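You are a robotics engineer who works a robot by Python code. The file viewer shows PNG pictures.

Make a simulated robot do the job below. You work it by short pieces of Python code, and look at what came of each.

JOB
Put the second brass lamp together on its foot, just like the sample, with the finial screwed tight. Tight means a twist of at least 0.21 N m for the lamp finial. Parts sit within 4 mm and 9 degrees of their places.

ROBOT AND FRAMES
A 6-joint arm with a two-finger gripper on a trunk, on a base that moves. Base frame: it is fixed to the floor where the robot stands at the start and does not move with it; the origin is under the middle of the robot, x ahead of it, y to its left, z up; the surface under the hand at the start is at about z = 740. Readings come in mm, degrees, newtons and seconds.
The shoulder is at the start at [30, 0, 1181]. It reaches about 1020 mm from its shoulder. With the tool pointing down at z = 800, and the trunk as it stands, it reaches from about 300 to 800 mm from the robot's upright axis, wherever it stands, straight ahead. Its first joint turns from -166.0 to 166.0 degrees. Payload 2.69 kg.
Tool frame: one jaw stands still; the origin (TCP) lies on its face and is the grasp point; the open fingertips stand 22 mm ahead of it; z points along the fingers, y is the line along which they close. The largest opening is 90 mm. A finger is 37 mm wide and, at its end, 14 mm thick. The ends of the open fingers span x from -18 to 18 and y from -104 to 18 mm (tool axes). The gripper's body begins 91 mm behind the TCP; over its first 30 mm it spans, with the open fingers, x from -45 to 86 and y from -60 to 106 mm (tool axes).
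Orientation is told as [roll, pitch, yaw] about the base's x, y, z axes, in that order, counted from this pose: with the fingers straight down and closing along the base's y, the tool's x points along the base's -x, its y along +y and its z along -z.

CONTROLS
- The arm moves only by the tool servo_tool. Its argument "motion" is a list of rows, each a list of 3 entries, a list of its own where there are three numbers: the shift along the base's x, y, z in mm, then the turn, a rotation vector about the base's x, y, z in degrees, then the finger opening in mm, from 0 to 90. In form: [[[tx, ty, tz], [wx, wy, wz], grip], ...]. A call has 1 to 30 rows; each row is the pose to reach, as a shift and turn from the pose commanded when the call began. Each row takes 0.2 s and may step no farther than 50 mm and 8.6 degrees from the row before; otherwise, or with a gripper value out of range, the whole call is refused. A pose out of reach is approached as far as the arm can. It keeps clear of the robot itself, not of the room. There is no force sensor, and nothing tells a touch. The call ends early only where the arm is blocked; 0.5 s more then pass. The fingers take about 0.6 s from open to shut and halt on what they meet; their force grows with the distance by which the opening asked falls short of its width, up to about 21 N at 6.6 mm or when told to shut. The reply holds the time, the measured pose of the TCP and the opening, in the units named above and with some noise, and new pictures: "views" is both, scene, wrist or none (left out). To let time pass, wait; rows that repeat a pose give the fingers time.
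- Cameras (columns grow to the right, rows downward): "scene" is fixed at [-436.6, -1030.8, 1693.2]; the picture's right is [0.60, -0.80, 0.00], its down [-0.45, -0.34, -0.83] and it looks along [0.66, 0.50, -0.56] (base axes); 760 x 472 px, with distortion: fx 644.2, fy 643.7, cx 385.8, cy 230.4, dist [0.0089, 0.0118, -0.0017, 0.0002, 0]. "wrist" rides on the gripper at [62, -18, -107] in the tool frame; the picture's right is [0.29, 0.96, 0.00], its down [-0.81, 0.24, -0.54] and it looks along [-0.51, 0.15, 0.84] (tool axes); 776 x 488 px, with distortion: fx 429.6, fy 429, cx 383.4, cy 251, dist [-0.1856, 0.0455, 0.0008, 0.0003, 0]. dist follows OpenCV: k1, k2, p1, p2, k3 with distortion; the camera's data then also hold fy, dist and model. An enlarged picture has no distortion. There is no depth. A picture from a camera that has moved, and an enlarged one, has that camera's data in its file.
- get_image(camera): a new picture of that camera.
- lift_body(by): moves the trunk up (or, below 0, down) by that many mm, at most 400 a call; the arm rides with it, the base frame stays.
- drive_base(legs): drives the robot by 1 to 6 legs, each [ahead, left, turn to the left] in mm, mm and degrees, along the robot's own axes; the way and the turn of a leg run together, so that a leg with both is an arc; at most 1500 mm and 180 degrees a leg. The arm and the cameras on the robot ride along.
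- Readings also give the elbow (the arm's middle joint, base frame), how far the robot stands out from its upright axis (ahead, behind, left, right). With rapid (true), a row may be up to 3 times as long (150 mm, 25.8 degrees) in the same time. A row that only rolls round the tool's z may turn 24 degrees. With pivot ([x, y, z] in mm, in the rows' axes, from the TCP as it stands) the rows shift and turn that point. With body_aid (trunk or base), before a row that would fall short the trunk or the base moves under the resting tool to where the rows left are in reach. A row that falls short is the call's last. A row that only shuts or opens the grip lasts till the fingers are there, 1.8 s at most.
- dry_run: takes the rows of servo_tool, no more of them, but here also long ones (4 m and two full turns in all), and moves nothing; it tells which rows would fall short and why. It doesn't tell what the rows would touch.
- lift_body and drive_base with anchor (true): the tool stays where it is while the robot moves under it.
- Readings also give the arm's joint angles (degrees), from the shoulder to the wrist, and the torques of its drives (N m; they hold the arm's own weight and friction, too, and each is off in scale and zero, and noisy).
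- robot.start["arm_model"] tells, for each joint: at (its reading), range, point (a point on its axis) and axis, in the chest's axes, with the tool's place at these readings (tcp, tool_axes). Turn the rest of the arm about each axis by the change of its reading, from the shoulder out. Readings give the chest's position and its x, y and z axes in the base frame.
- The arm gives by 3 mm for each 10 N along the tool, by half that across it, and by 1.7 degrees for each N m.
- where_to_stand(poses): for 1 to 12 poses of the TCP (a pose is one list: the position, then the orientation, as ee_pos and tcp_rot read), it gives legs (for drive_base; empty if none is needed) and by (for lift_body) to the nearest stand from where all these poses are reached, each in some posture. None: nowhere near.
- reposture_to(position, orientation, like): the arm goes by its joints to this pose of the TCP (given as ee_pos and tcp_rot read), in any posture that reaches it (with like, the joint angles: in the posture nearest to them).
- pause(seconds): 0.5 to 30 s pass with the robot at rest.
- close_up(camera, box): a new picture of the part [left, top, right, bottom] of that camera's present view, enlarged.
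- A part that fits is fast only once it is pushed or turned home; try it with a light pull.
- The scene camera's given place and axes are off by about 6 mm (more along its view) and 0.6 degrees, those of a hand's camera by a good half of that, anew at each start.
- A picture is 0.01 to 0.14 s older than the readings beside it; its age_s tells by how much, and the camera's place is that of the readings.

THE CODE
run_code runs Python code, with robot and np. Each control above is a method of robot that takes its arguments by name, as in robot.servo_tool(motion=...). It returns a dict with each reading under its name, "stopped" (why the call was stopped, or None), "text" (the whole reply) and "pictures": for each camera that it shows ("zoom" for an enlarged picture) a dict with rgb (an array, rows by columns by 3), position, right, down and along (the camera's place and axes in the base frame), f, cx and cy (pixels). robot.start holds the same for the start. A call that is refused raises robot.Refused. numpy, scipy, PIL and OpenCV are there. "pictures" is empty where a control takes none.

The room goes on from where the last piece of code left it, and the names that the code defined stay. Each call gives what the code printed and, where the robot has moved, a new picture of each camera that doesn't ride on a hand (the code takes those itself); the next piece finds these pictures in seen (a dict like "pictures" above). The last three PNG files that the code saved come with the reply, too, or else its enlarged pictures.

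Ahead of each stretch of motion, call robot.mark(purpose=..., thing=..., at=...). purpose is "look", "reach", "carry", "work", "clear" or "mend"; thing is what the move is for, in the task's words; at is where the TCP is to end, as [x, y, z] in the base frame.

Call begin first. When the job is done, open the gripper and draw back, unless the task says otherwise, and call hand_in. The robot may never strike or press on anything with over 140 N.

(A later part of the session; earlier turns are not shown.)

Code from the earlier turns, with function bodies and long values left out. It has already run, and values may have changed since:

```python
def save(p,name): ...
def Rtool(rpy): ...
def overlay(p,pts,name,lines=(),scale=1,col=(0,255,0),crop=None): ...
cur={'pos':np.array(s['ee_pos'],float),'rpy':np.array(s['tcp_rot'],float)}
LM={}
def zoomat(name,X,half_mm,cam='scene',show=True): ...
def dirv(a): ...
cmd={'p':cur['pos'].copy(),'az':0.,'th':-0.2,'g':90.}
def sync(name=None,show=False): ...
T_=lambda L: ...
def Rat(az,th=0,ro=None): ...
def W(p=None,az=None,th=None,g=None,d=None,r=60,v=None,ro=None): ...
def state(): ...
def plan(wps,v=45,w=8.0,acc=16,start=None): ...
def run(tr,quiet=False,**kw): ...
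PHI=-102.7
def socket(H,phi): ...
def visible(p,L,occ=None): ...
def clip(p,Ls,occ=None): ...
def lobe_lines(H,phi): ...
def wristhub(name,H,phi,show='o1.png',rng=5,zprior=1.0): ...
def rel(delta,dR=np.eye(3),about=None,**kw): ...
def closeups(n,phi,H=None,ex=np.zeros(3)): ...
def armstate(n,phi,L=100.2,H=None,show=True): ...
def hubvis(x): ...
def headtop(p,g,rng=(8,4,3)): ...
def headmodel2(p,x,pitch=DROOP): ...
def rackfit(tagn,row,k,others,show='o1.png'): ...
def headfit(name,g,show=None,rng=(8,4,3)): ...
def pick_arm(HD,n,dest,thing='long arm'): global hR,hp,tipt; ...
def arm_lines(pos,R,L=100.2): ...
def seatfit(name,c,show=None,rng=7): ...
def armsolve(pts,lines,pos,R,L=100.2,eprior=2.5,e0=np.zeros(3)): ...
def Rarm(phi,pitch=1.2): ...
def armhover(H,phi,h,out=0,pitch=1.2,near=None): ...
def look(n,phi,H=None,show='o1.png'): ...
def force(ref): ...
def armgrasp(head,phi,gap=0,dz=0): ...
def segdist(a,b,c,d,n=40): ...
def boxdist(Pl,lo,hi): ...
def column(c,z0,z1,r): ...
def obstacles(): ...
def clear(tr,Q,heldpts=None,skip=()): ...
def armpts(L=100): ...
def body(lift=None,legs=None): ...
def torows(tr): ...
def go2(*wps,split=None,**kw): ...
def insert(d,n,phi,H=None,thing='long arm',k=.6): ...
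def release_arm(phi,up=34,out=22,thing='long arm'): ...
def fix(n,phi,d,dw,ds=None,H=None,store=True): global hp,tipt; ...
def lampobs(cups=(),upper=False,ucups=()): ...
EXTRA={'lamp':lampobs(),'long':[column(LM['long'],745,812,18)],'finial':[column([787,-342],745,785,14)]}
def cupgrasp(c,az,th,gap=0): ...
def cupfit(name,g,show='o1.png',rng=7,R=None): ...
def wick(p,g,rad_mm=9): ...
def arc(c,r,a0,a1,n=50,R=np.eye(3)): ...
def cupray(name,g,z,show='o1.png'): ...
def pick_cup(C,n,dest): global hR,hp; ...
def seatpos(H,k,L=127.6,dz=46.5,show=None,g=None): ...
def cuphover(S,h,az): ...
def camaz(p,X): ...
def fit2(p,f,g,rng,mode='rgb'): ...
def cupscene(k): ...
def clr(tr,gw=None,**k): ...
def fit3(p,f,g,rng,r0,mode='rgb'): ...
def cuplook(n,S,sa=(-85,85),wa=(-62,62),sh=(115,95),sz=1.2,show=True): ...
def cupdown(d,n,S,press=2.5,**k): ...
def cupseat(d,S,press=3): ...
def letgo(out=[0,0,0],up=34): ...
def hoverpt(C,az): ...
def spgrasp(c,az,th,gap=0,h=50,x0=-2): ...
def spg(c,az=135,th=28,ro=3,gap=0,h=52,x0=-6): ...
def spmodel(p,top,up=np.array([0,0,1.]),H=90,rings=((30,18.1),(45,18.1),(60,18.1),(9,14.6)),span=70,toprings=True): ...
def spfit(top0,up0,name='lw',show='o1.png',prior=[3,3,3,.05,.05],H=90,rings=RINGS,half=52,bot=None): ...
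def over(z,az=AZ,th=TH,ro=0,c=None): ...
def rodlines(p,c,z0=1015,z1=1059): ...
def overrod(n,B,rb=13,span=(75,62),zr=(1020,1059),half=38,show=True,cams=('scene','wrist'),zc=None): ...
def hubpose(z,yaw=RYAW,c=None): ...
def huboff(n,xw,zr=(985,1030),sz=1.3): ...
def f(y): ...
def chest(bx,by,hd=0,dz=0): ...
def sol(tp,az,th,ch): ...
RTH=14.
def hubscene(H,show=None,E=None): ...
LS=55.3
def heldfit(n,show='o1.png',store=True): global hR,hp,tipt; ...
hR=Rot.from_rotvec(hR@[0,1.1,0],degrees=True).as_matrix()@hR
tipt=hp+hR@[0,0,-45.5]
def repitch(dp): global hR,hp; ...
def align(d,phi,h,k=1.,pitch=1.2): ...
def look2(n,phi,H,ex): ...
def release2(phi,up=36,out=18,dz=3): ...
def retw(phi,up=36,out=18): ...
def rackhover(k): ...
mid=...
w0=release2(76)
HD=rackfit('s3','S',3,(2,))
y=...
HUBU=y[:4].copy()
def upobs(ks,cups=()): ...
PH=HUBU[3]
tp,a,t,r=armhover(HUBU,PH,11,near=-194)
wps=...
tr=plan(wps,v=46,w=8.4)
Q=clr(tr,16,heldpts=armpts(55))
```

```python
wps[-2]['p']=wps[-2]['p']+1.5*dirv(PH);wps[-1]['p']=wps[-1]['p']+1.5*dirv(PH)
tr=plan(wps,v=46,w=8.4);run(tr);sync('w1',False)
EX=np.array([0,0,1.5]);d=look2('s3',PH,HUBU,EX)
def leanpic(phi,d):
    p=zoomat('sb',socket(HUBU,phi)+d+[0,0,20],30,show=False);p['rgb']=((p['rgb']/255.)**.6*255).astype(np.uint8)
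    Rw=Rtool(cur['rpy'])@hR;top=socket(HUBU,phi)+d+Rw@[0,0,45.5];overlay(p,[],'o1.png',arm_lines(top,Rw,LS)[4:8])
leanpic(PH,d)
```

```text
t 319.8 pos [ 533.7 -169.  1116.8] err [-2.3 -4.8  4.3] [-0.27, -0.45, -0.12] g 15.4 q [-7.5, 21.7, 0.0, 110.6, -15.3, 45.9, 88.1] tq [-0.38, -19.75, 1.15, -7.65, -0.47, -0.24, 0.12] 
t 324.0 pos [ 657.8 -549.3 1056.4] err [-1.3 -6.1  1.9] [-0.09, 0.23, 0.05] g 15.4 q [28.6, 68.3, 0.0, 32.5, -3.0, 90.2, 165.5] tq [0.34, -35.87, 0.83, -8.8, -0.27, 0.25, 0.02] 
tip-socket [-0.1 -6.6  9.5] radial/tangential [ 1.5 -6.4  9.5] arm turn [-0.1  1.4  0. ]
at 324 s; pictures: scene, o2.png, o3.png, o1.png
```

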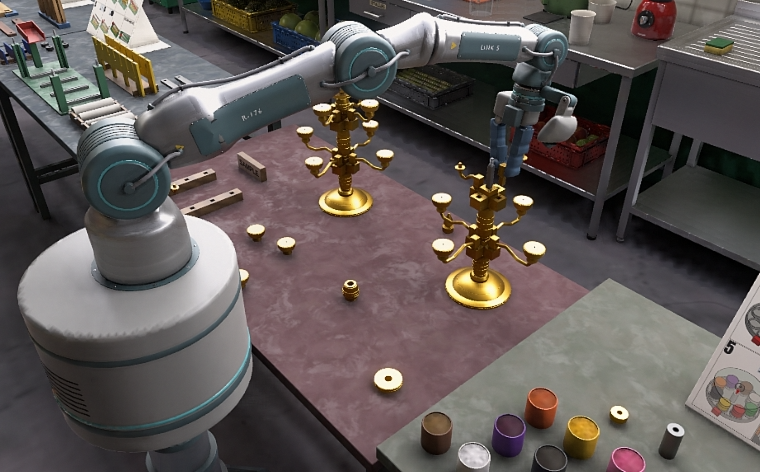

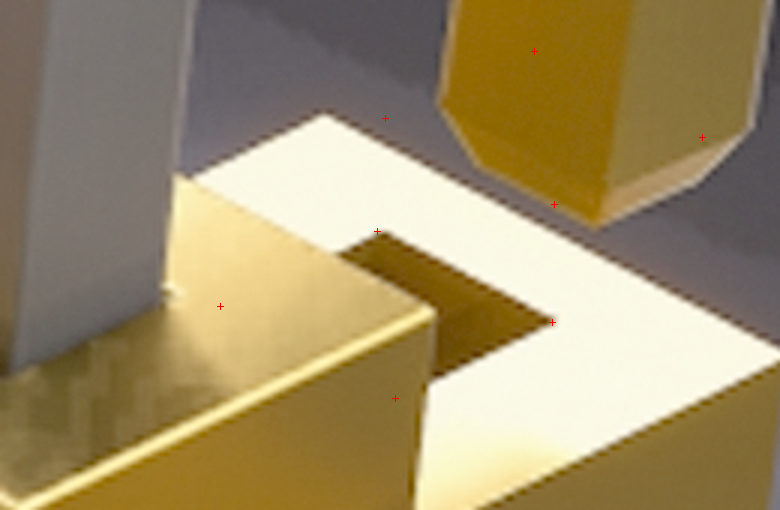

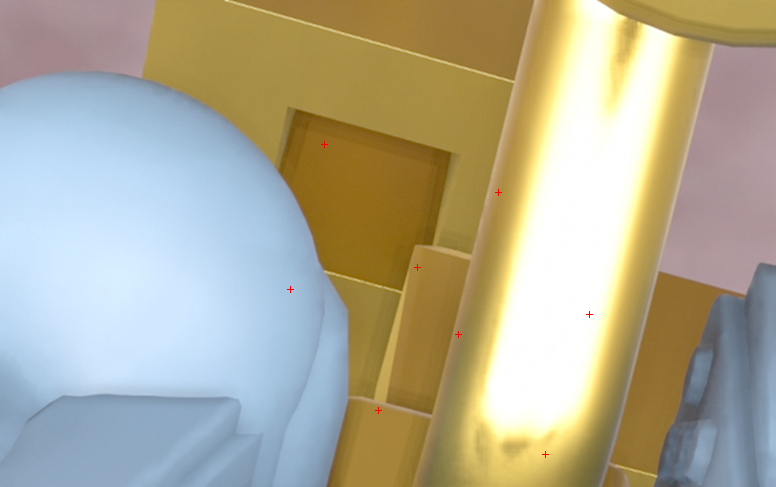

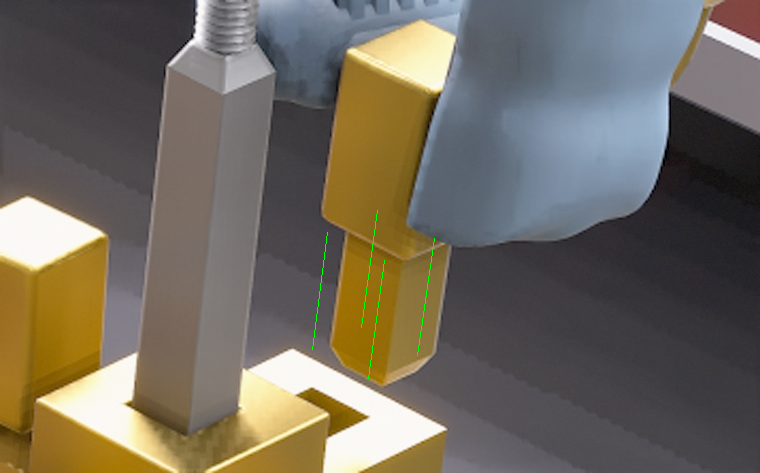

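```python
d=fix('s3',PH,d,np.array([36,15.5]),np.array([48,-12.]),HUBU,store=False)
EX=T_(tipt)-socket(HUBU,PH)-d;print(EX)
align(d,PH,5,k=.85);d=look2('s3b',PH,HUBU,EX)
```

```text
corr [ 0.  -2.2  1.4] res [ 0.  -0.  -0.1  0. ] -> radial/tangential/height [ 2.1 -8.5 10.8]
[-0.   2.2  0.1]
turn [ 0.1 -0.2 -0. ]
t 325.6 pos [ 656.7 -537.9 1052.4] err [-2.3 -2.1  3.8] [-0.07, 0.55, 0.08] g 15.4 q [28.0, 66.5, 0.0, 36.9, -2.9, 87.5, 166.2] tq [0.02, -34.82, 1.08, -9.0, -0.2, 0.23, 0.1] 
tip-socket [-1.2  2.7  6.9] radial/tangential [-1.8  2.3  6.9] arm turn [-0.1  1.5  0. ]
at 326 s; pictures: scene, o2.png, o3.png
```

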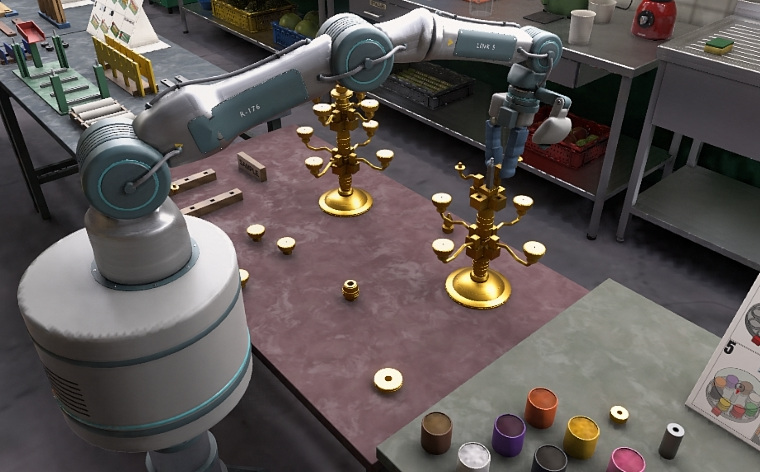

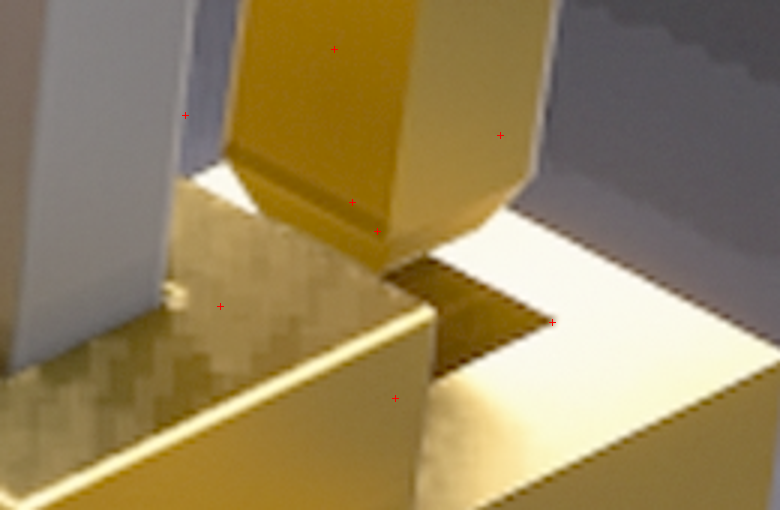

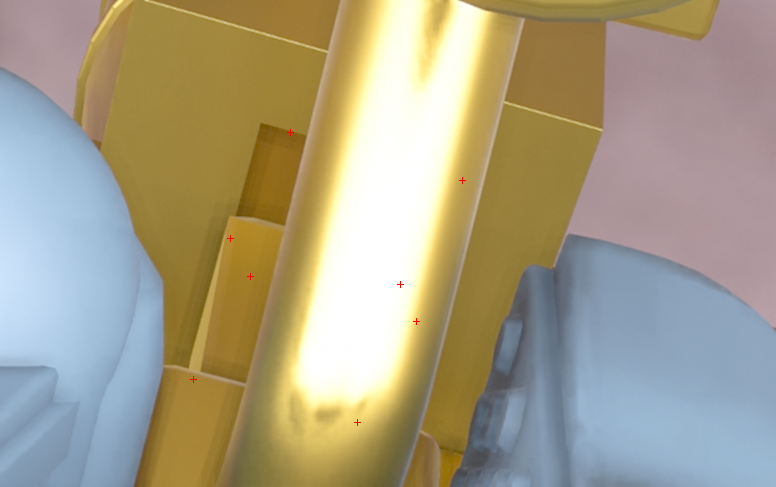

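```python
d=fix('s3b',PH,d,np.array([28,-13.]),np.array([32,39.]),HUBU,store=False)
```

```text
corr [ 0.1 -1.6 -1.4] res [ 0.4 -0.1 -0.5 -0.3] -> radial/tangential/height [-1.4  0.8  5.4]
at 326 s; pictures: none, as the robot has not moved
```

```python
insert(d,'s3',PH,HUBU,thing='short arm',k=.6);sync()
p=zoomat('sb',socket(HUBU,PH)+[0,0,12],24,show=False);save(p,'o2.png')
```

```text
t 326.8 pos [ 659.3 -540.1 1039.3] err [-0.4 -3.7  2.1] [-0.07, 0.38, 0.08] g 15.4 q [28.0, 67.2, 0.0, 37.3, -2.9, 86.3, 166.2] tq [0.78, -35.59, 1.02, -8.34, -0.23, 0.75, 0.0] 
force -1.078389456323186
t 328.3 pos [ 658.7 -540.3 1025.7] err [-1.  -3.9  8.6] [-0.21, 0.44, 0.15] g 15.4 q [28.0, 68.5, 0.0, 37.0, -2.9, 85.2, 166.3] tq [0.3, -27.75, 0.86, -6.23, -0.09, 0.52, 0.1] 
force 9.886232482291051 depth 26.0
at 328 s; pictures: scene, ws3.png, o2.png
```

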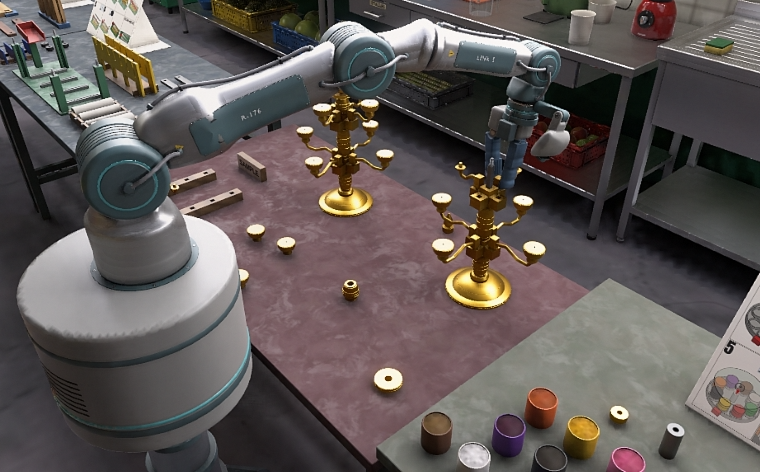

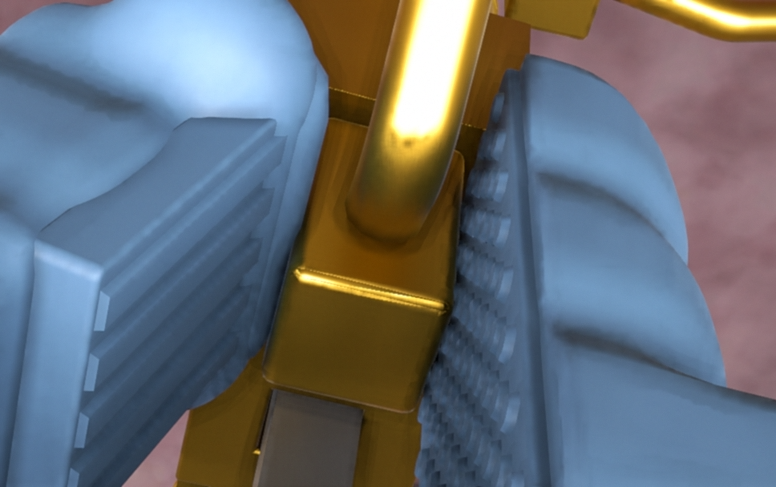

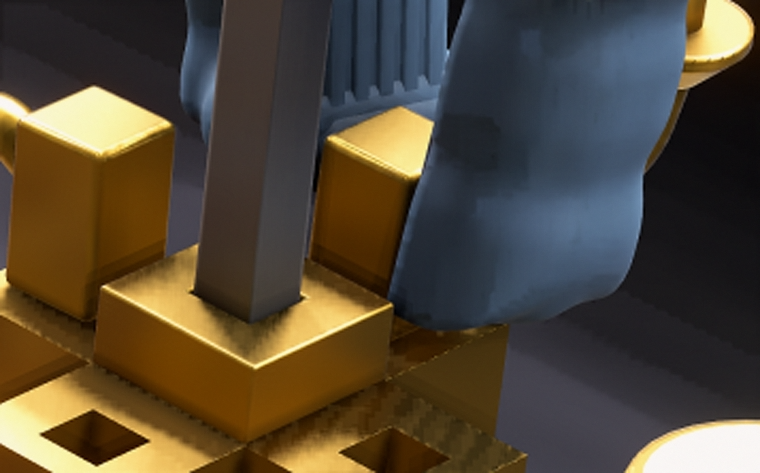

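```python
EXTRA['up']=upobs((0,1))
hv=rackhover(2)
def retfar():
    Rt_=Rat(cmd['az'],cmd['th']);zt=Rt_[:,2];return [W(d=2*Rt_[:,1]-3*zt,r=2,v=6),W(d=[6,-1,34],th=8,r=10,v=16),W([678,-515,1095],az=-186,th=5,v=26,r=20)]
mid=[W([668,-410,1125],az=-160,th=4,ro=0,r=60),W([555,-250,1125],az=-95,th=9,r=110),W([480,10,1040],az=-18,th=12,r=130),W(hv+[-4,-60,60],az=66,th=RTH,r=45),W(hv+[0,2,-3],az=PHI+180,v=20)]
st=state();st[2]+=5;st[5]=27;tr=plan(retfar()+mid,v=46,w=8.4,start=st);Q=clr(tr,27);clear(tr[4:],Q[4:]);print(np.c_[tr[::2,:5],Q[::2,3:]].round())
```

```text
rows 39 err 0.0 min [-51.   23.6   0.   36.2 -19.1  18.4 -37. ] max [ 28.   68.6   0.  118.5  12.9  85.2 166.4] step [ 3.4  4.5  0.   7.3  4.9  3.3 11.2]
clearances under 40 mm: {('rod', 'fingers'): (5, 0), ('spacer', 'fingers'): (20, 0), ('hubU', 'fingers'): (-14, 0), ('up', 'fingers'): (-10, 0)}
clearances under 40 mm: {('rod', 'fingers'): (22, 0)}
[[ 661. -539. 1031. -194.   10.   36.   -2.   85.  166.]
 [ 668. -536. 1064. -193.    8.   38.   -2.   84.  165.]
 [ 676. -497. 1100. -182.    5.   47.   -2.   80.  157.]
 [ 669. -431. 1118. -165.    4.   60.   -3.   74.  146.]
 [ 648. -381. 1125. -148.    5.   72.   -4.   69.  134.]
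 [ 619. -340. 1125. -132.    6.   82.   -6.   64.  122.]
 [ 590. -299. 1125. -115.    7.   92.   -8.   59.  112.]
 [ 563. -255. 1121.  -98.    9.  100.  -11.   54.  102.]
 [ 542. -204. 1109.  -81.   10.  107.  -13.   48.   93.]
 [ 526. -148. 1092.  -65.   10.  112.  -15.   42.   85.]
 [ 509.  -92. 1073.  -48.   11.  116.  -17.   37.   78.]
 [ 494.  -35. 1054.  -31.   11.  118.  -18.   31.   70.]
 [ 482.   24. 1032.  -15.   12.  118.  -19.   27.   60.]
 [ 474.   84. 1007.    2.   12.  116.  -18.   22.   49.]
 [ 468.  145.  979.   19.   13.  112.  -14.   20.   33.]
 [ 463.  206.  951.   35.   13.  105.   -6.   18.   13.]
 [ 457.  267.  923.   52.   14.   97.    4.   20.   -9.]
 [ 454.  325.  891.   67.   14.   87.   11.   23.  -27.]
 [ 455.  358.  859.   73.   14.   78.   12.   26.  -34.]
 [ 457.  380.  837.   77.   14.   72.   13.   28.  -37.]]
at 328 s; pictures: none, as the robot has not moved
```

```python
release2(PH,dz=5);tr=plan(retfar()+mid,v=46,w=8.4)
robot.mark(purpose='reach',thing='short arm',at=list(armgrasp(LM['S2h'],PHI)))
run(tr);sync('w1',True);HD=rackfit('s2','S',2,(1,))
EV2=[([-39,-13.75,0],[-39,13.75,0]),([-39,13.75,0],[-39,13.75,24]),([-39,-13.75,0],[-18,-13.75,0]),([-13.75,-39,0],[-13.75,-18,0]),([-13.75,-39,0],[13.75,-39,0]),([13.75,-39,0],[13.75,-39,24]),([-13.75,39,0],[-13.75,39,24]),([-39,-13.75,24],[-39,13.75,24]),([-13.75,-39,24],[13.75,-39,24])]
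y=hubscene(HUBU,'o3.png',E=EV2)
```

```text
t 334.4 pos [ 516.5 -123.4 1086.5] err [-0.9 -3.6  4.1] [-0.07, -0.2, -0.09] g 27.3 q [-12.6, 22.4, 0.0, 115.1, -16.0, 39.3, 81.1] tq [0.76, -19.38, 1.16, -6.72, -0.22, -0.25, 0.15] 
t 339.2 pos [457.  374.9 840. ] err [ 0.3 -4.8  2.6] [0.23, 0.14, -0.19] g 27.3 q [-50.7, 66.1, 0.0, 75.0, 14.7, 26.7, -38.9] tq [0.52, -32.35, 0.8, -6.9, 0.2, -0.38, 0.01] 
head [473.8, 389.37, 791.48, -102.37] 0.67 tool [ -5.4 -13.3  51.4]
hub [623.21, -524.81, 975.74, -13.93, -0.1, 0.03] 0.31
at 339 s; pictures: scene, w1.png, o1.png, o3.png
```

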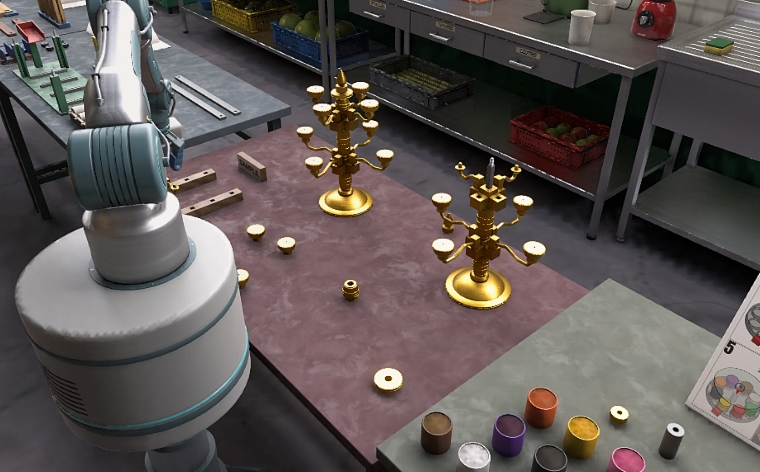

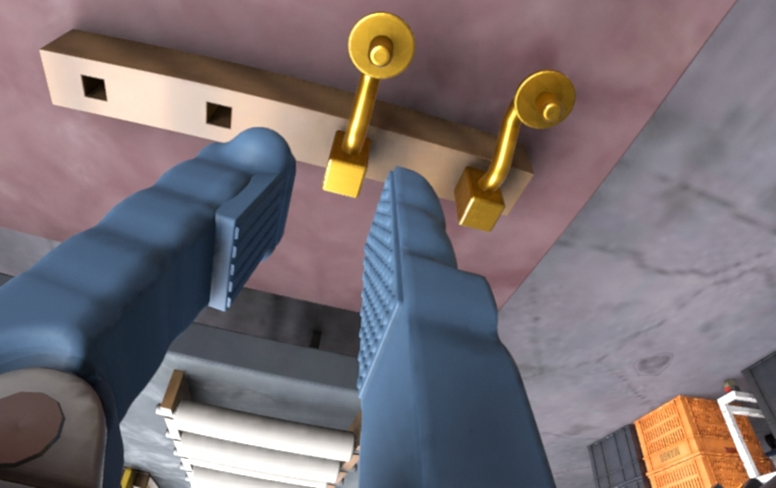

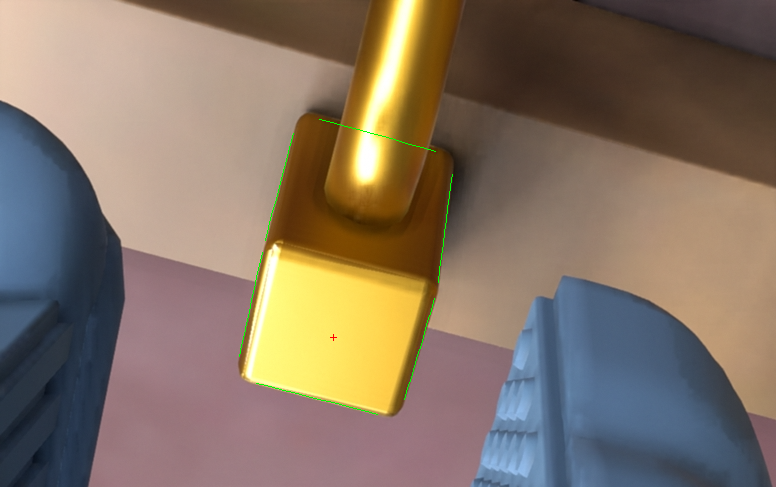

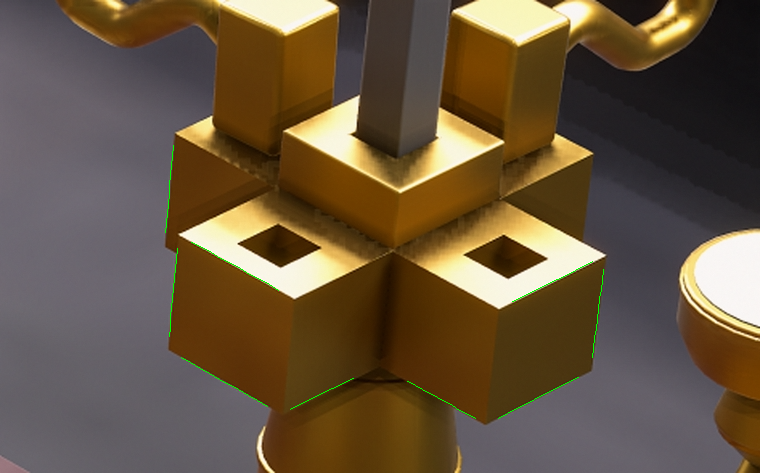

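```python
HUBU=y[:4].copy();PH=HUBU[3]-90
pick_arm(HD,'s2',socket(HUBU,PH)+[0,0,26],thing='short arm')
tp,a,t,r=armhover(HUBU,PH,10.5,near=76);print(tp,a,t,r);tp=tp+[.5,3.5,-2]+1.*dirv(PH)
wps=[W([470,290,920],r=60),W([470,-20,1050],az=70,r=140),W([500,-440,1095],az=72,r=110),W(tp+[-42,-26,24],az=a,th=t,ro=r,r=30,v=36),W(tp+[-3,-3,6],r=5,v=16),W(tp,v=8)]
tr=plan(wps,v=48,w=8.4);Q=clr(tr,16,heldpts=armpts(55));clear(np.c_[tr[:-3,:5],tr[:-3,5]*0+16,tr[:-3,6]],Q[:-3],armpts(55));print(np.c_[tr[::2,:5],Q[::2,3:]].round())
```

```text
t 340.7 pos [460.6 383.6 791. ] err [-0.  -4.1  1.6] [0.31, 0.09, -0.04] g 27.3 q [-50.7, 72.8, 0.0, 68.9, 15.2, 26.1, -39.9] tq [0.01, -32.83, 0.86, -6.72, 0.14, -0.53, 0.17] 
head [472.64, 390.59, 792.25, -102.37] 0.56 tool [ -9.4 -10.3   1.1]
last shift [0.9 0.2 1. ]
hp [-8.8 -9.4  2. ] tip [-0.9 -9.5 46.8]
t 341.9 pos [461.8 383.8 792.3] err [ 0.3 -4.2  1.8] [0.22, 0.3, 0.07] g 15.5 q [-50.6, 72.7, 0.0, 68.7, 15.2, 26.5, -39.9] tq [0.18, -33.85, 1.01, -6.72, -0.04, -0.39, 0.16] 
t 343.3 pos [459.7 382.9 837.7] err [-1.5 -3.5  5.3] [0.21, 0.35, 0.08] g 15.5 q [-50.7, 67.3, 0.0, 72.5, 14.2, 28.1, -38.7] tq [0.48, -32.01, 1.03, -7.07, -0.01, -0.39, 0.07] 
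[ 605.  -559.1 1056. ] 76.00853899931133 11.180807950644565 0.15456715052295208
rows 28 err 0.0 min [ -50.4   20.9    0.    63.2   11.    22.9 -120. ] max [ 39.3  67.2   0.  124.   26.2  68.6 -38.6] step [6.2 5.5 0.  8.1 2.1 3.6 5.2]
clearances under 40 mm: {('rod', 'fingers'): (2, 27), ('hubU', 'fingers'): (8, 27), ('hubU', 'held'): (-11, 27), ('rod', 'held'): (10, 27), ('spacer', 'held'): (20, 27), ('up', 'fingers'): (10, 27), ('up', 'held'): (18, 27)}
clearances under 40 mm: {('rod', 'fingers'): (25, 23), ('hubU', 'fingers'): (33, 24), ('hubU', 'held'): (24, 24)}
[[ 462.  378.  840.   78.   14.   73.   14.   28.  -39.]
 [ 466.  329.  885.   78.   14.   84.   16.   26.  -44.]
 [ 470.  250.  936.   77.   14.   97.   20.   24.  -52.]
 [ 470.  163.  973.   75.   14.  109.   24.   23.  -61.]
 [ 470.   76. 1009.   72.   14.  117.   26.   24.  -69.]
 [ 472.  -13. 1038.   71.   14.  122.   26.   27.  -78.]
 [ 476. -105. 1058.   71.   14.  124.   25.   32.  -88.]
 [ 483. -199. 1069.   71.   14.  122.   24.   37.  -98.]
 [ 489. -292. 1079.   71.   14.  116.   21.   43. -107.]
 [ 498. -384. 1088.   72.   14.  107.   18.   50. -113.]
 [ 515. -465. 1090.   73.   13.   95.   15.   56. -117.]
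 [ 541. -533. 1084.   75.   12.   81.   13.   63. -119.]
 [ 576. -574. 1072.   76.   11.   67.   11.   68. -119.]
 [ 601. -560. 1060.   76.   11.   63.   11.   69. -117.]]
at 343 s; pictures: scene, o1.png, o2.png
```

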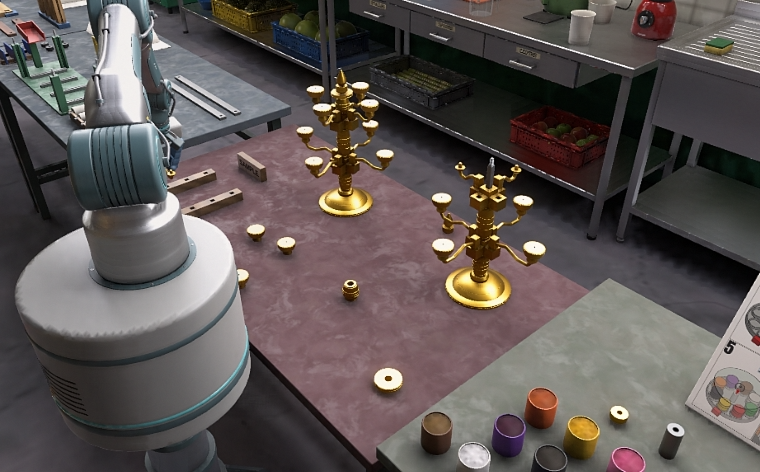

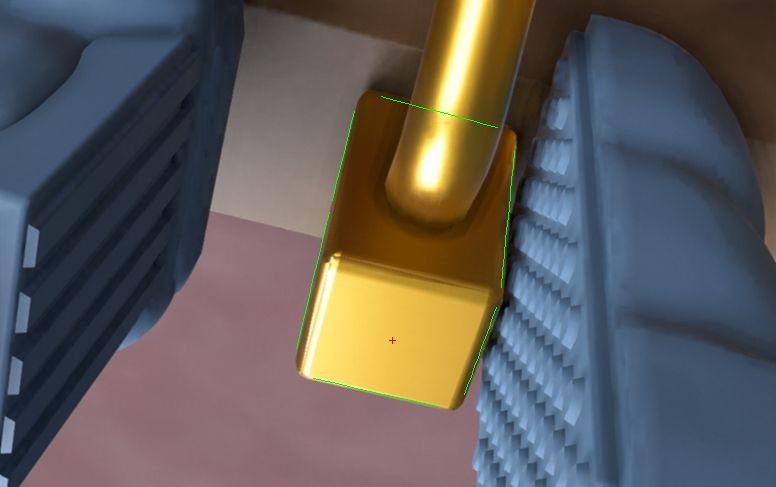

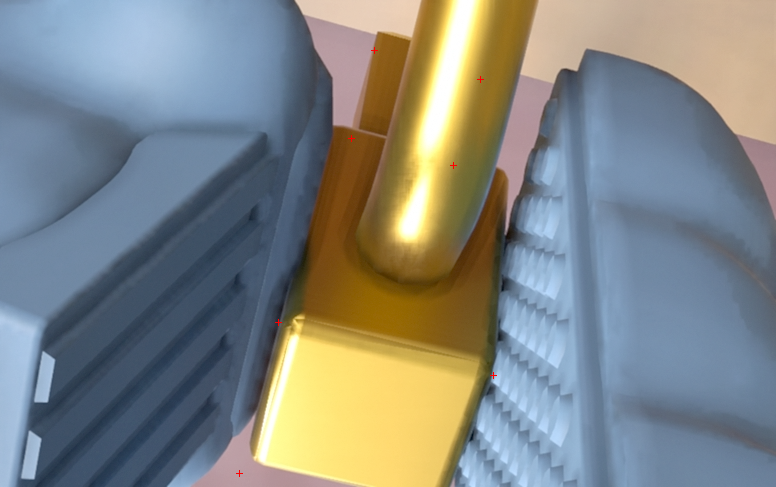

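```python
wps[2]['p']=[492,-450,1095];wps[3]['p']=tp+[-44,-34,24]
tr=plan(wps,v=48,w=8.4);run(tr);sync()
EX=np.array([0,1.5,0.5]);d=look2('s2',PH,HUBU,EX);leanpic(PH,d)
```

```text
t 349.9 pos [ 603.8 -561.6 1057.7] err [-1.5 -5.   3.7] [0.46, 0.36, 0.0] g 15.5 q [36.4, 52.8, 0.0, 63.7, 11.2, 68.7, -116.9] tq [-0.29, -31.88, 1.12, -8.56, 0.38, 0.16, 0.03] 
tip-socket [-1.5 -3.6 11.7] radial/tangential [ 3.9 -0.6 11.7] arm turn [-0.5  1.6 -0. ]
at 350 s; pictures: scene, o2.png, o3.png, o1.png
```

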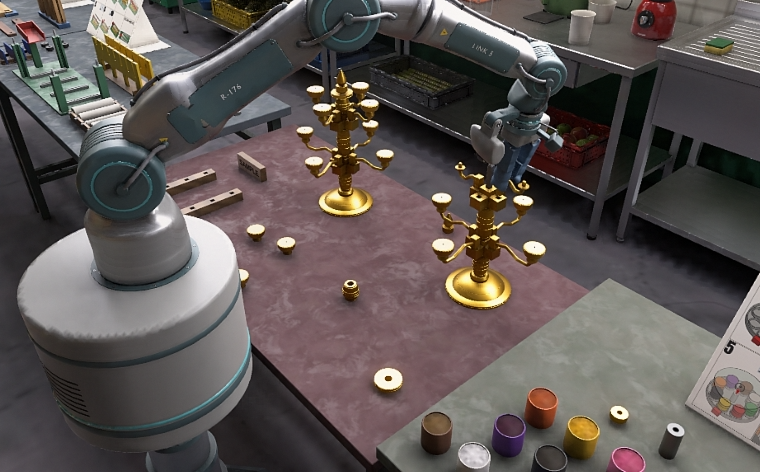

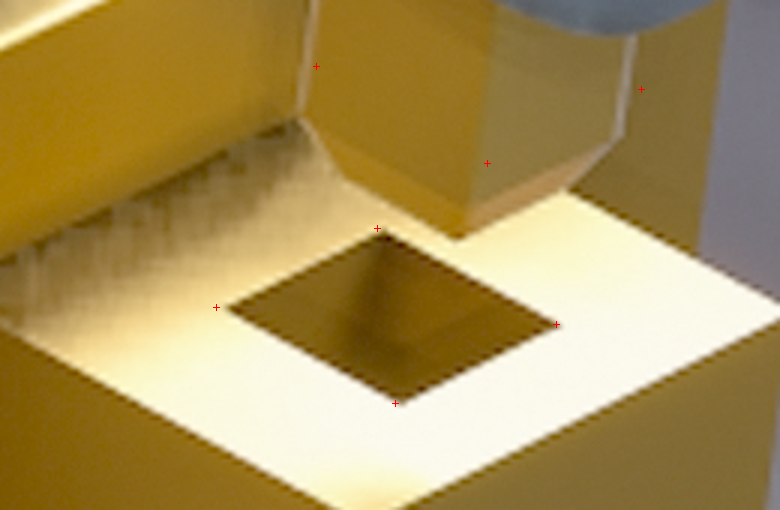

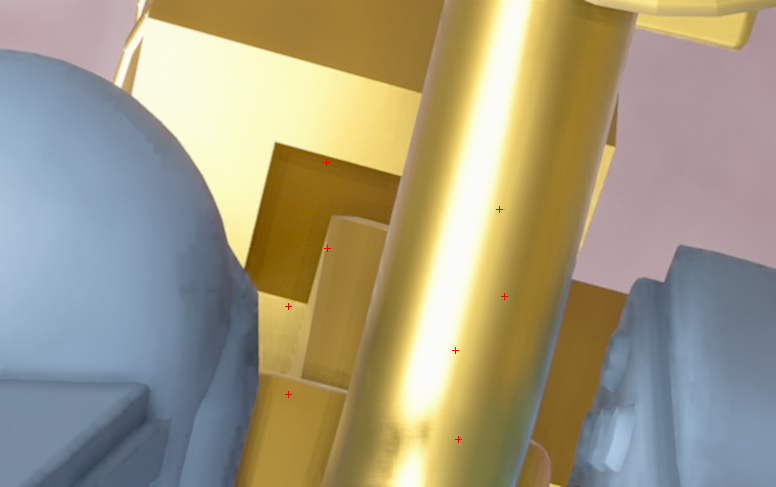

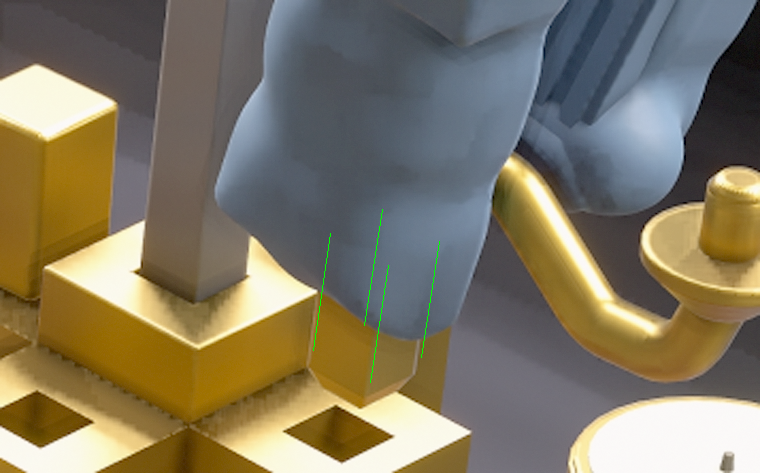

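```python
d=fix('s2',PH,d,np.array([55,-13.]),np.array([-23,46.]),HUBU,store=False)
EX=T_(tipt)-socket(HUBU,PH)-d;print(EX)
align(d,PH,5,k=.6);d=look2('s2b',PH,HUBU,EX)
```

```text
corr [-3.  -0.6 -0.7] res [-0.   0.1  0.1  0.1] -> radial/tangential/height [ 5.2 -3.4 11. ]
[3.  2.1 1.2]
turn [-0.5 -0.4 -0. ]
t 350.7 pos [ 607.6 -556.7 1051.2] err [-0.1 -3.   3.1] [0.56, 0.57, -0.01] g 15.5 q [35.9, 53.0, 0.0, 64.3, 11.2, 67.5, -116.6] tq [-0.36, -31.33, 0.85, -8.44, 0.29, 0.16, 0.1] 
tip-socket [-0.7  0.4  4.4] radial/tangential [-0.2 -0.7  4.4] arm turn [-0.2  1.2 -0. ]
at 351 s; pictures: scene, o2.png, o3.png
```

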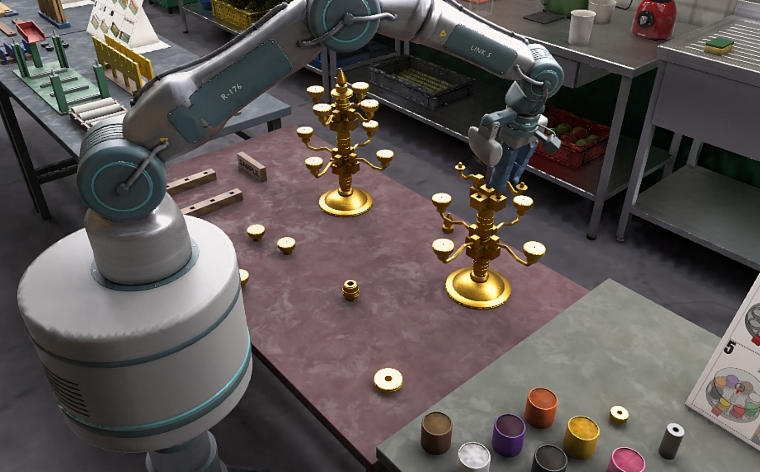

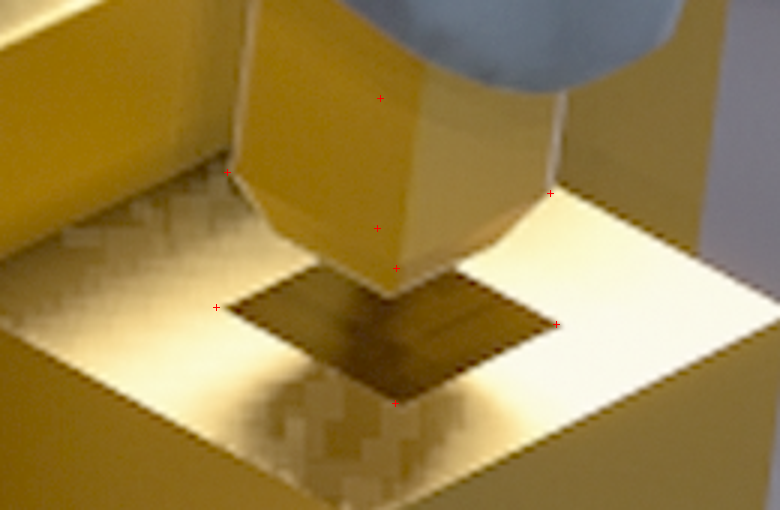

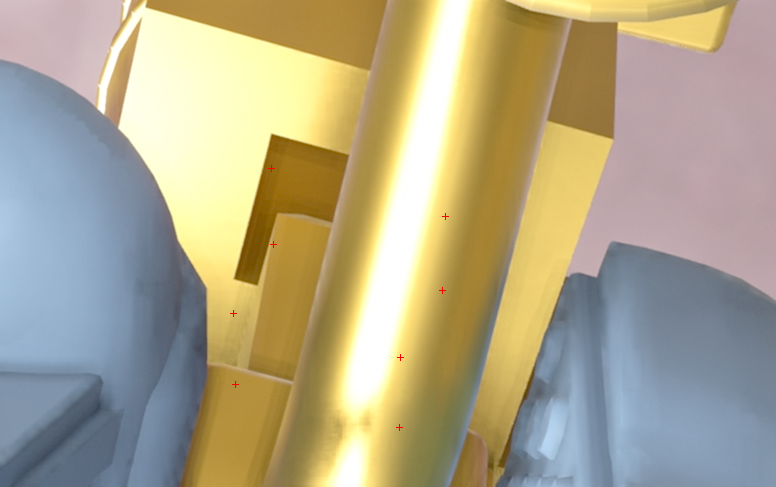

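```python
d=fix('s2b',PH,d,np.array([4,2.]),np.array([-2,-4.]),HUBU,store=False)
insert(d,'s2',PH,HUBU,thing='short arm',k=.6);sync()
p=zoomat('sb',socket(HUBU,PH)+[0,0,12],24,show=False);save(p,'o2.png')
```

```text
corr [-0.3 -0.   0.3] res [-0.   0.2  0.2  0.2] -> radial/tangential/height [-0.1 -1.   4.7]
t 352.0 pos [ 605.9 -558.2 1041.6] err [-2.4 -4.3  4.3] [0.33, 0.31, 0.0] g 15.5 q [35.9, 53.5, 0.0, 64.9, 11.3, 66.0, -117.0] tq [1.13, -32.55, 1.29, -8.7, 0.08, -0.04, 0.13] 
force -1.8029548402107651
t 353.2 pos [ 607.3 -557.5 1025. ] err [-0.9 -3.5  7.7] [0.26, 0.27, 0.02] g 15.5 q [35.8, 54.8, 0.0, 65.0, 11.4, 64.6, -117.2] tq [-0.88, -27.72, 1.06, -6.45, 0.3, -0.34, 0.01] 
force 5.321534776967777 depth 26.0
at 353 s; pictures: scene, ws2.png, o2.png
```

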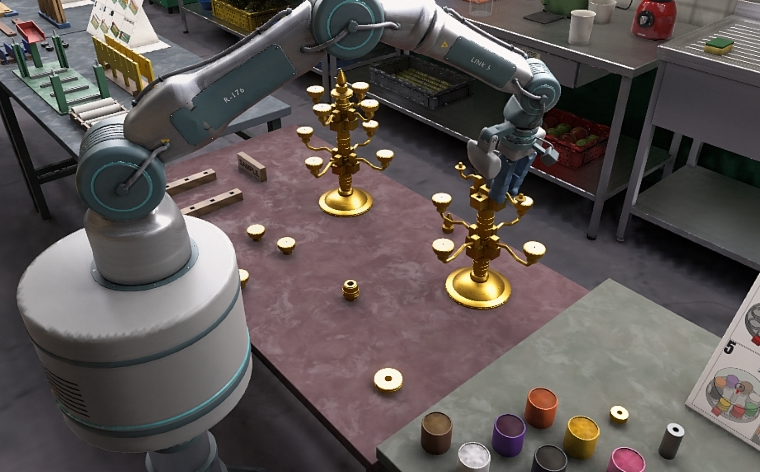

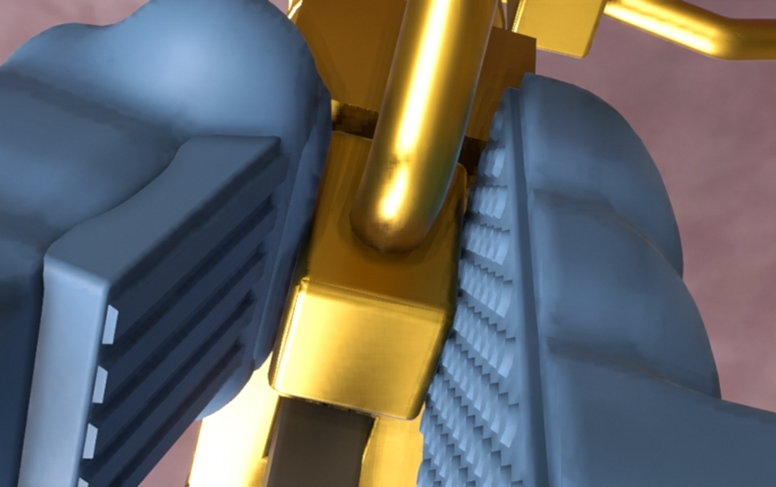

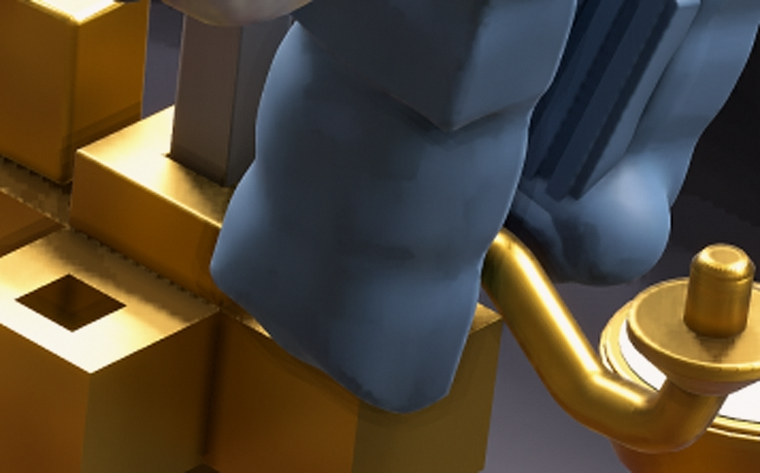

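```python
EXTRA['up']=upobs((0,1,3));hv=rackhover(1)+[0,2,-3]
mid=[W([515,-560,1100],r=50),W([480,-380,1090],az=72,th=14,ro=0,r=90),W([450,0,1030],az=70,r=140),W(hv+[6,-70,60],az=76,th=RTH,r=45),W(hv,az=PHI+180,v=20)]
st=state();st[2]+=3;st[5]=27;tr=plan(retw(PH)+mid,v=48,w=8.4,start=st);Q=clr(tr,27);clear(tr[4:],Q[4:]);assert Q[:,5].min()>15
w0=release2(PH);tr=plan(w0+mid,v=48,w=8.4)
robot.mark(purpose='reach',thing='short arm',at=list(armgrasp(LM['S1h'],PHI)))
print(np.c_[tr[:10,:5]].round())
```

```text
rows 30 err 0.0 min [ -55.9   20.3    0.    62.    10.6   17.6 -121. ] max [ 39.6  65.3   0.  127.2  29.1  70.4 -32.1] step [ 6.4  6.7  0.  11.6  3.1  4.6  5.9]
clearances under 40 mm: {('rod', 'fingers'): (0, 0), ('spacer', 'fingers'): (17, 0), ('hubU', 'fingers'): (-18, 0), ('up', 'fingers'): (-10, 0)}
clearances under 40 mm: {('rod', 'fingers'): (25, 0), ('up', 'fingers'): (26, 0)}
[[ 606. -555. 1029.   76.   11.]
 [ 605. -558. 1044.   76.   11.]
 [ 604. -563. 1061.   76.   11.]
 [ 598. -575. 1081.   76.   11.]
 [ 562. -570. 1091.   76.   11.]
 [ 522. -548. 1097.   76.   11.]
 [ 504. -505. 1097.   75.   12.]
 [ 495. -459. 1094.   74.   13.]
 [ 487. -412. 1091.   73.   13.]
 [ 481. -365. 1086.   72.   14.]]
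at 354 s; pictures: scene
```

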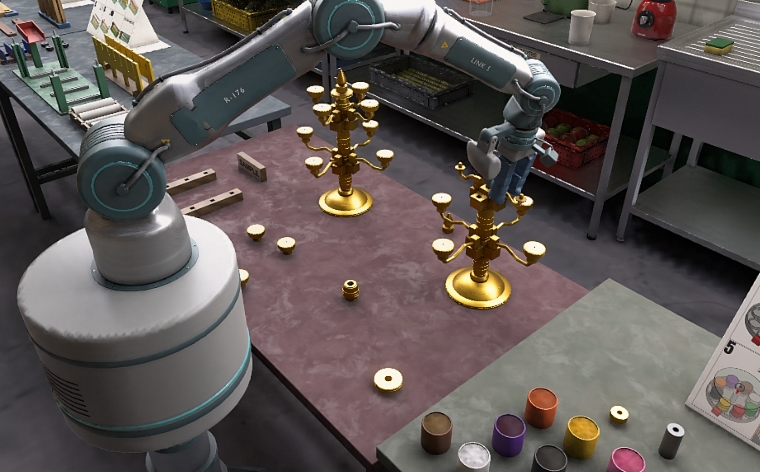

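```python
run(tr);sync('w1',True);HD=rackfit('s1','S',1,())
y=hubscene(HUBU,'o3.png',E=EV2[:-1])
```

```text
t 361.1 pos [398.5 390.  842.3] err [ 0.2 -3.   4.8] [0.07, 0.21, -0.41] g 27.1 q [-55.6, 63.5, 0.0, 80.9, 13.9, 22.8, -33.5] tq [0.03, -30.98, 0.75, -6.06, 0.16, -0.51, 0.04] 
head [414.43, 402.86, 791.06, -102.48] 0.32 tool [ -3.2 -12.8  53.5]
hub [623.17, -524.83, 975.82, -13.88, 0.01, -0.06] 0.27
at 361 s; pictures: scene, w1.png, o1.png, o3.png
```

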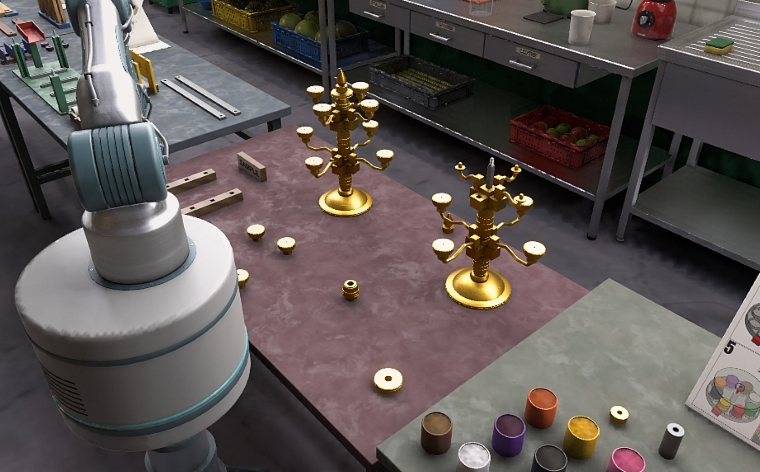

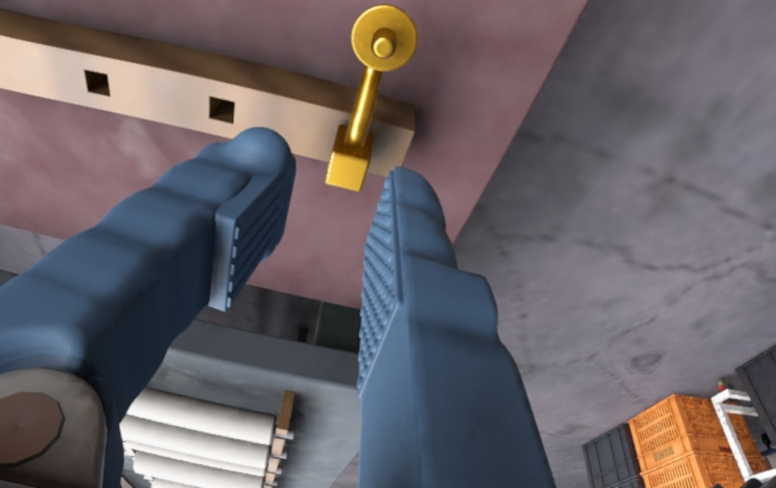

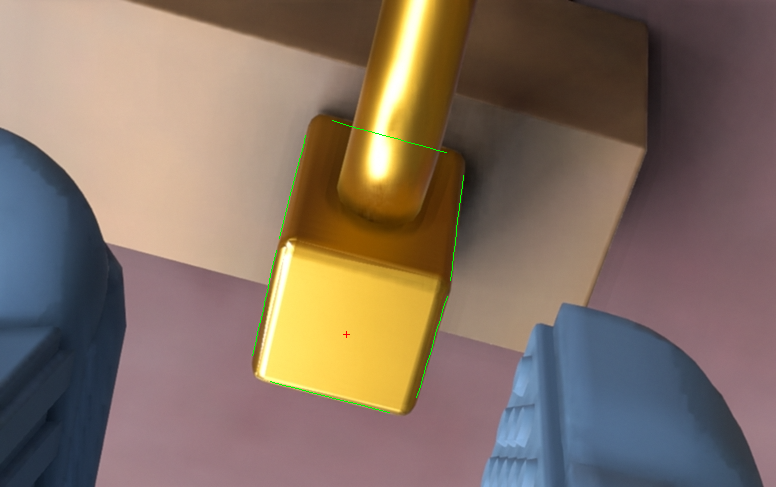

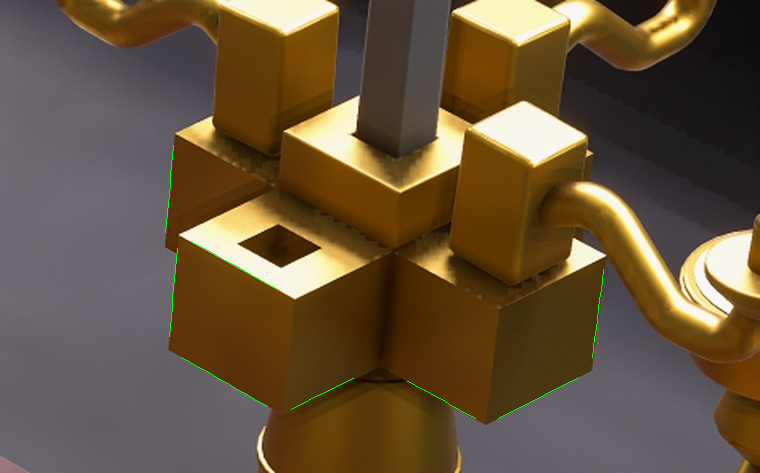

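```python
HUBU=y[:4].copy();PH=HUBU[3]+180
pick_arm(HD,'s1',socket(HUBU,PH)+[0,0,26],thing='short arm')
tp,a,t,r=armhover(HUBU,PH,10.5,near=-14);print(tp,a,t,r);tp=tp+[2.5,5,-2.5]+1.*dirv(PH)
wps=[W([430,290,920],az=66,th=11,r=60),W([470,-20,1050],az=32,th=8,r=140),W([520,-380,1095],az=-6,r=100),W(tp+[-34,20,22],az=a,th=t,ro=r,r=25,v=36),W(tp+[-3,1,6],r=5,v=16),W(tp,v=8)]
tr=plan(wps,v=48,w=8.4);Q=clr(tr,16,heldpts=armpts(55));clear(np.c_[tr[:-3,:5],tr[:-3,5]*0+16,tr[:-3,6]],Q[:-3],armpts(55));print(np.c_[tr[::2,:5],Q[::2,3:]].round())
```

```text
t 362.6 pos [402.  396.2 788.7] err [ 0.6 -3.3  1.9] [0.17, 0.24, -0.06] g 27.1 q [-55.7, 70.3, 0.0, 75.7, 15.0, 21.4, -35.1] tq [-0.27, -32.11, 1.32, -5.91, 0.21, -0.58, 0.11] 
head [415.43, 403.73, 790.17, -102.46] 0.53 tool [-10.3 -11.5   1.1]
last shift [2.3 0.8 1.2]
hp [-8.9 -9.4  1.7] tip [-1.1 -9.6 46.6]
t 363.6 pos [402.4 397.3 792.4] err [-1.3 -2.9  4.5] [0.0, 0.23, -0.11] g 15.4 q [-55.5, 70.3, 0.0, 75.2, 14.7, 21.9, -34.9] tq [-1.15, -31.31, 0.83, -6.4, 0.09, -0.37, 0.18] 
t 365.0 pos [402.8 395.1 833.8] err [-0.5 -3.6  4. ] [0.09, 0.43, -0.02] g 15.4 q [-55.5, 65.3, 0.0, 78.6, 13.9, 23.6, -34.0] tq [0.91, -32.65, 0.92, -6.38, 0.11, -0.61, 0.01] 
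[ 588.9 -506.7 1055.9] -13.984684640362161 11.017941849225767 0.26509954293832316
rows 26 err 0.0 min [-55.   20.    0.   78.6   4.3  21.7 -32.9] max [ 30.5  65.1   0.  123.6  12.8  39.7 -16.3] step [5.7 5.  0.  5.6 1.5 1.8 2.8]
clearances under 40 mm: {('rod', 'fingers'): (4, 25), ('hubU', 'fingers'): (8, 25), ('hubU', 'held'): (-9, 25), ('rod', 'held'): (13, 25), ('up', 'fingers'): (10, 25), ('up', 'held'): (16, 25), ('spacer', 'held'): (22, 25)}
clearances under 40 mm: {('rod', 'fingers'): (37, 22), ('hubU', 'fingers'): (39, 22), ('hubU', 'held'): (31, 22)}
[[ 405.  391.  836.   77.   14.   79.   13.   24.  -33.]
 [ 417.  341.  878.   71.   12.   88.   11.   23.  -29.]
 [ 433.  265.  929.   63.   11.   99.    8.   23.  -24.]
 [ 444.  181.  966.   54.   10.  109.    7.   22.  -20.]
 [ 455.   96. 1001.   45.    9.  117.    5.   23.  -17.]
 [ 466.    9. 1032.   35.    8.  122.    5.   25.  -16.]
 [ 478.  -80. 1055.   26.    8.  124.    4.   27.  -17.]
 [ 491. -171. 1069.   16.    8.  123.    5.   29.  -19.]
 [ 504. -263. 1080.    6.    8.  119.    5.   32.  -20.]
 [ 518. -350. 1089.   -3.    8.  113.    4.   36.  -20.]
 [ 536. -426. 1086.  -10.    9.  105.    5.   38.  -20.]
 [ 561. -482. 1073.  -14.   11.   97.    6.   38.  -20.]
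 [ 586. -500. 1060.  -14.   11.   91.    5.   40.  -20.]]
at 365 s; pictures: scene, o1.png, o2.png
```

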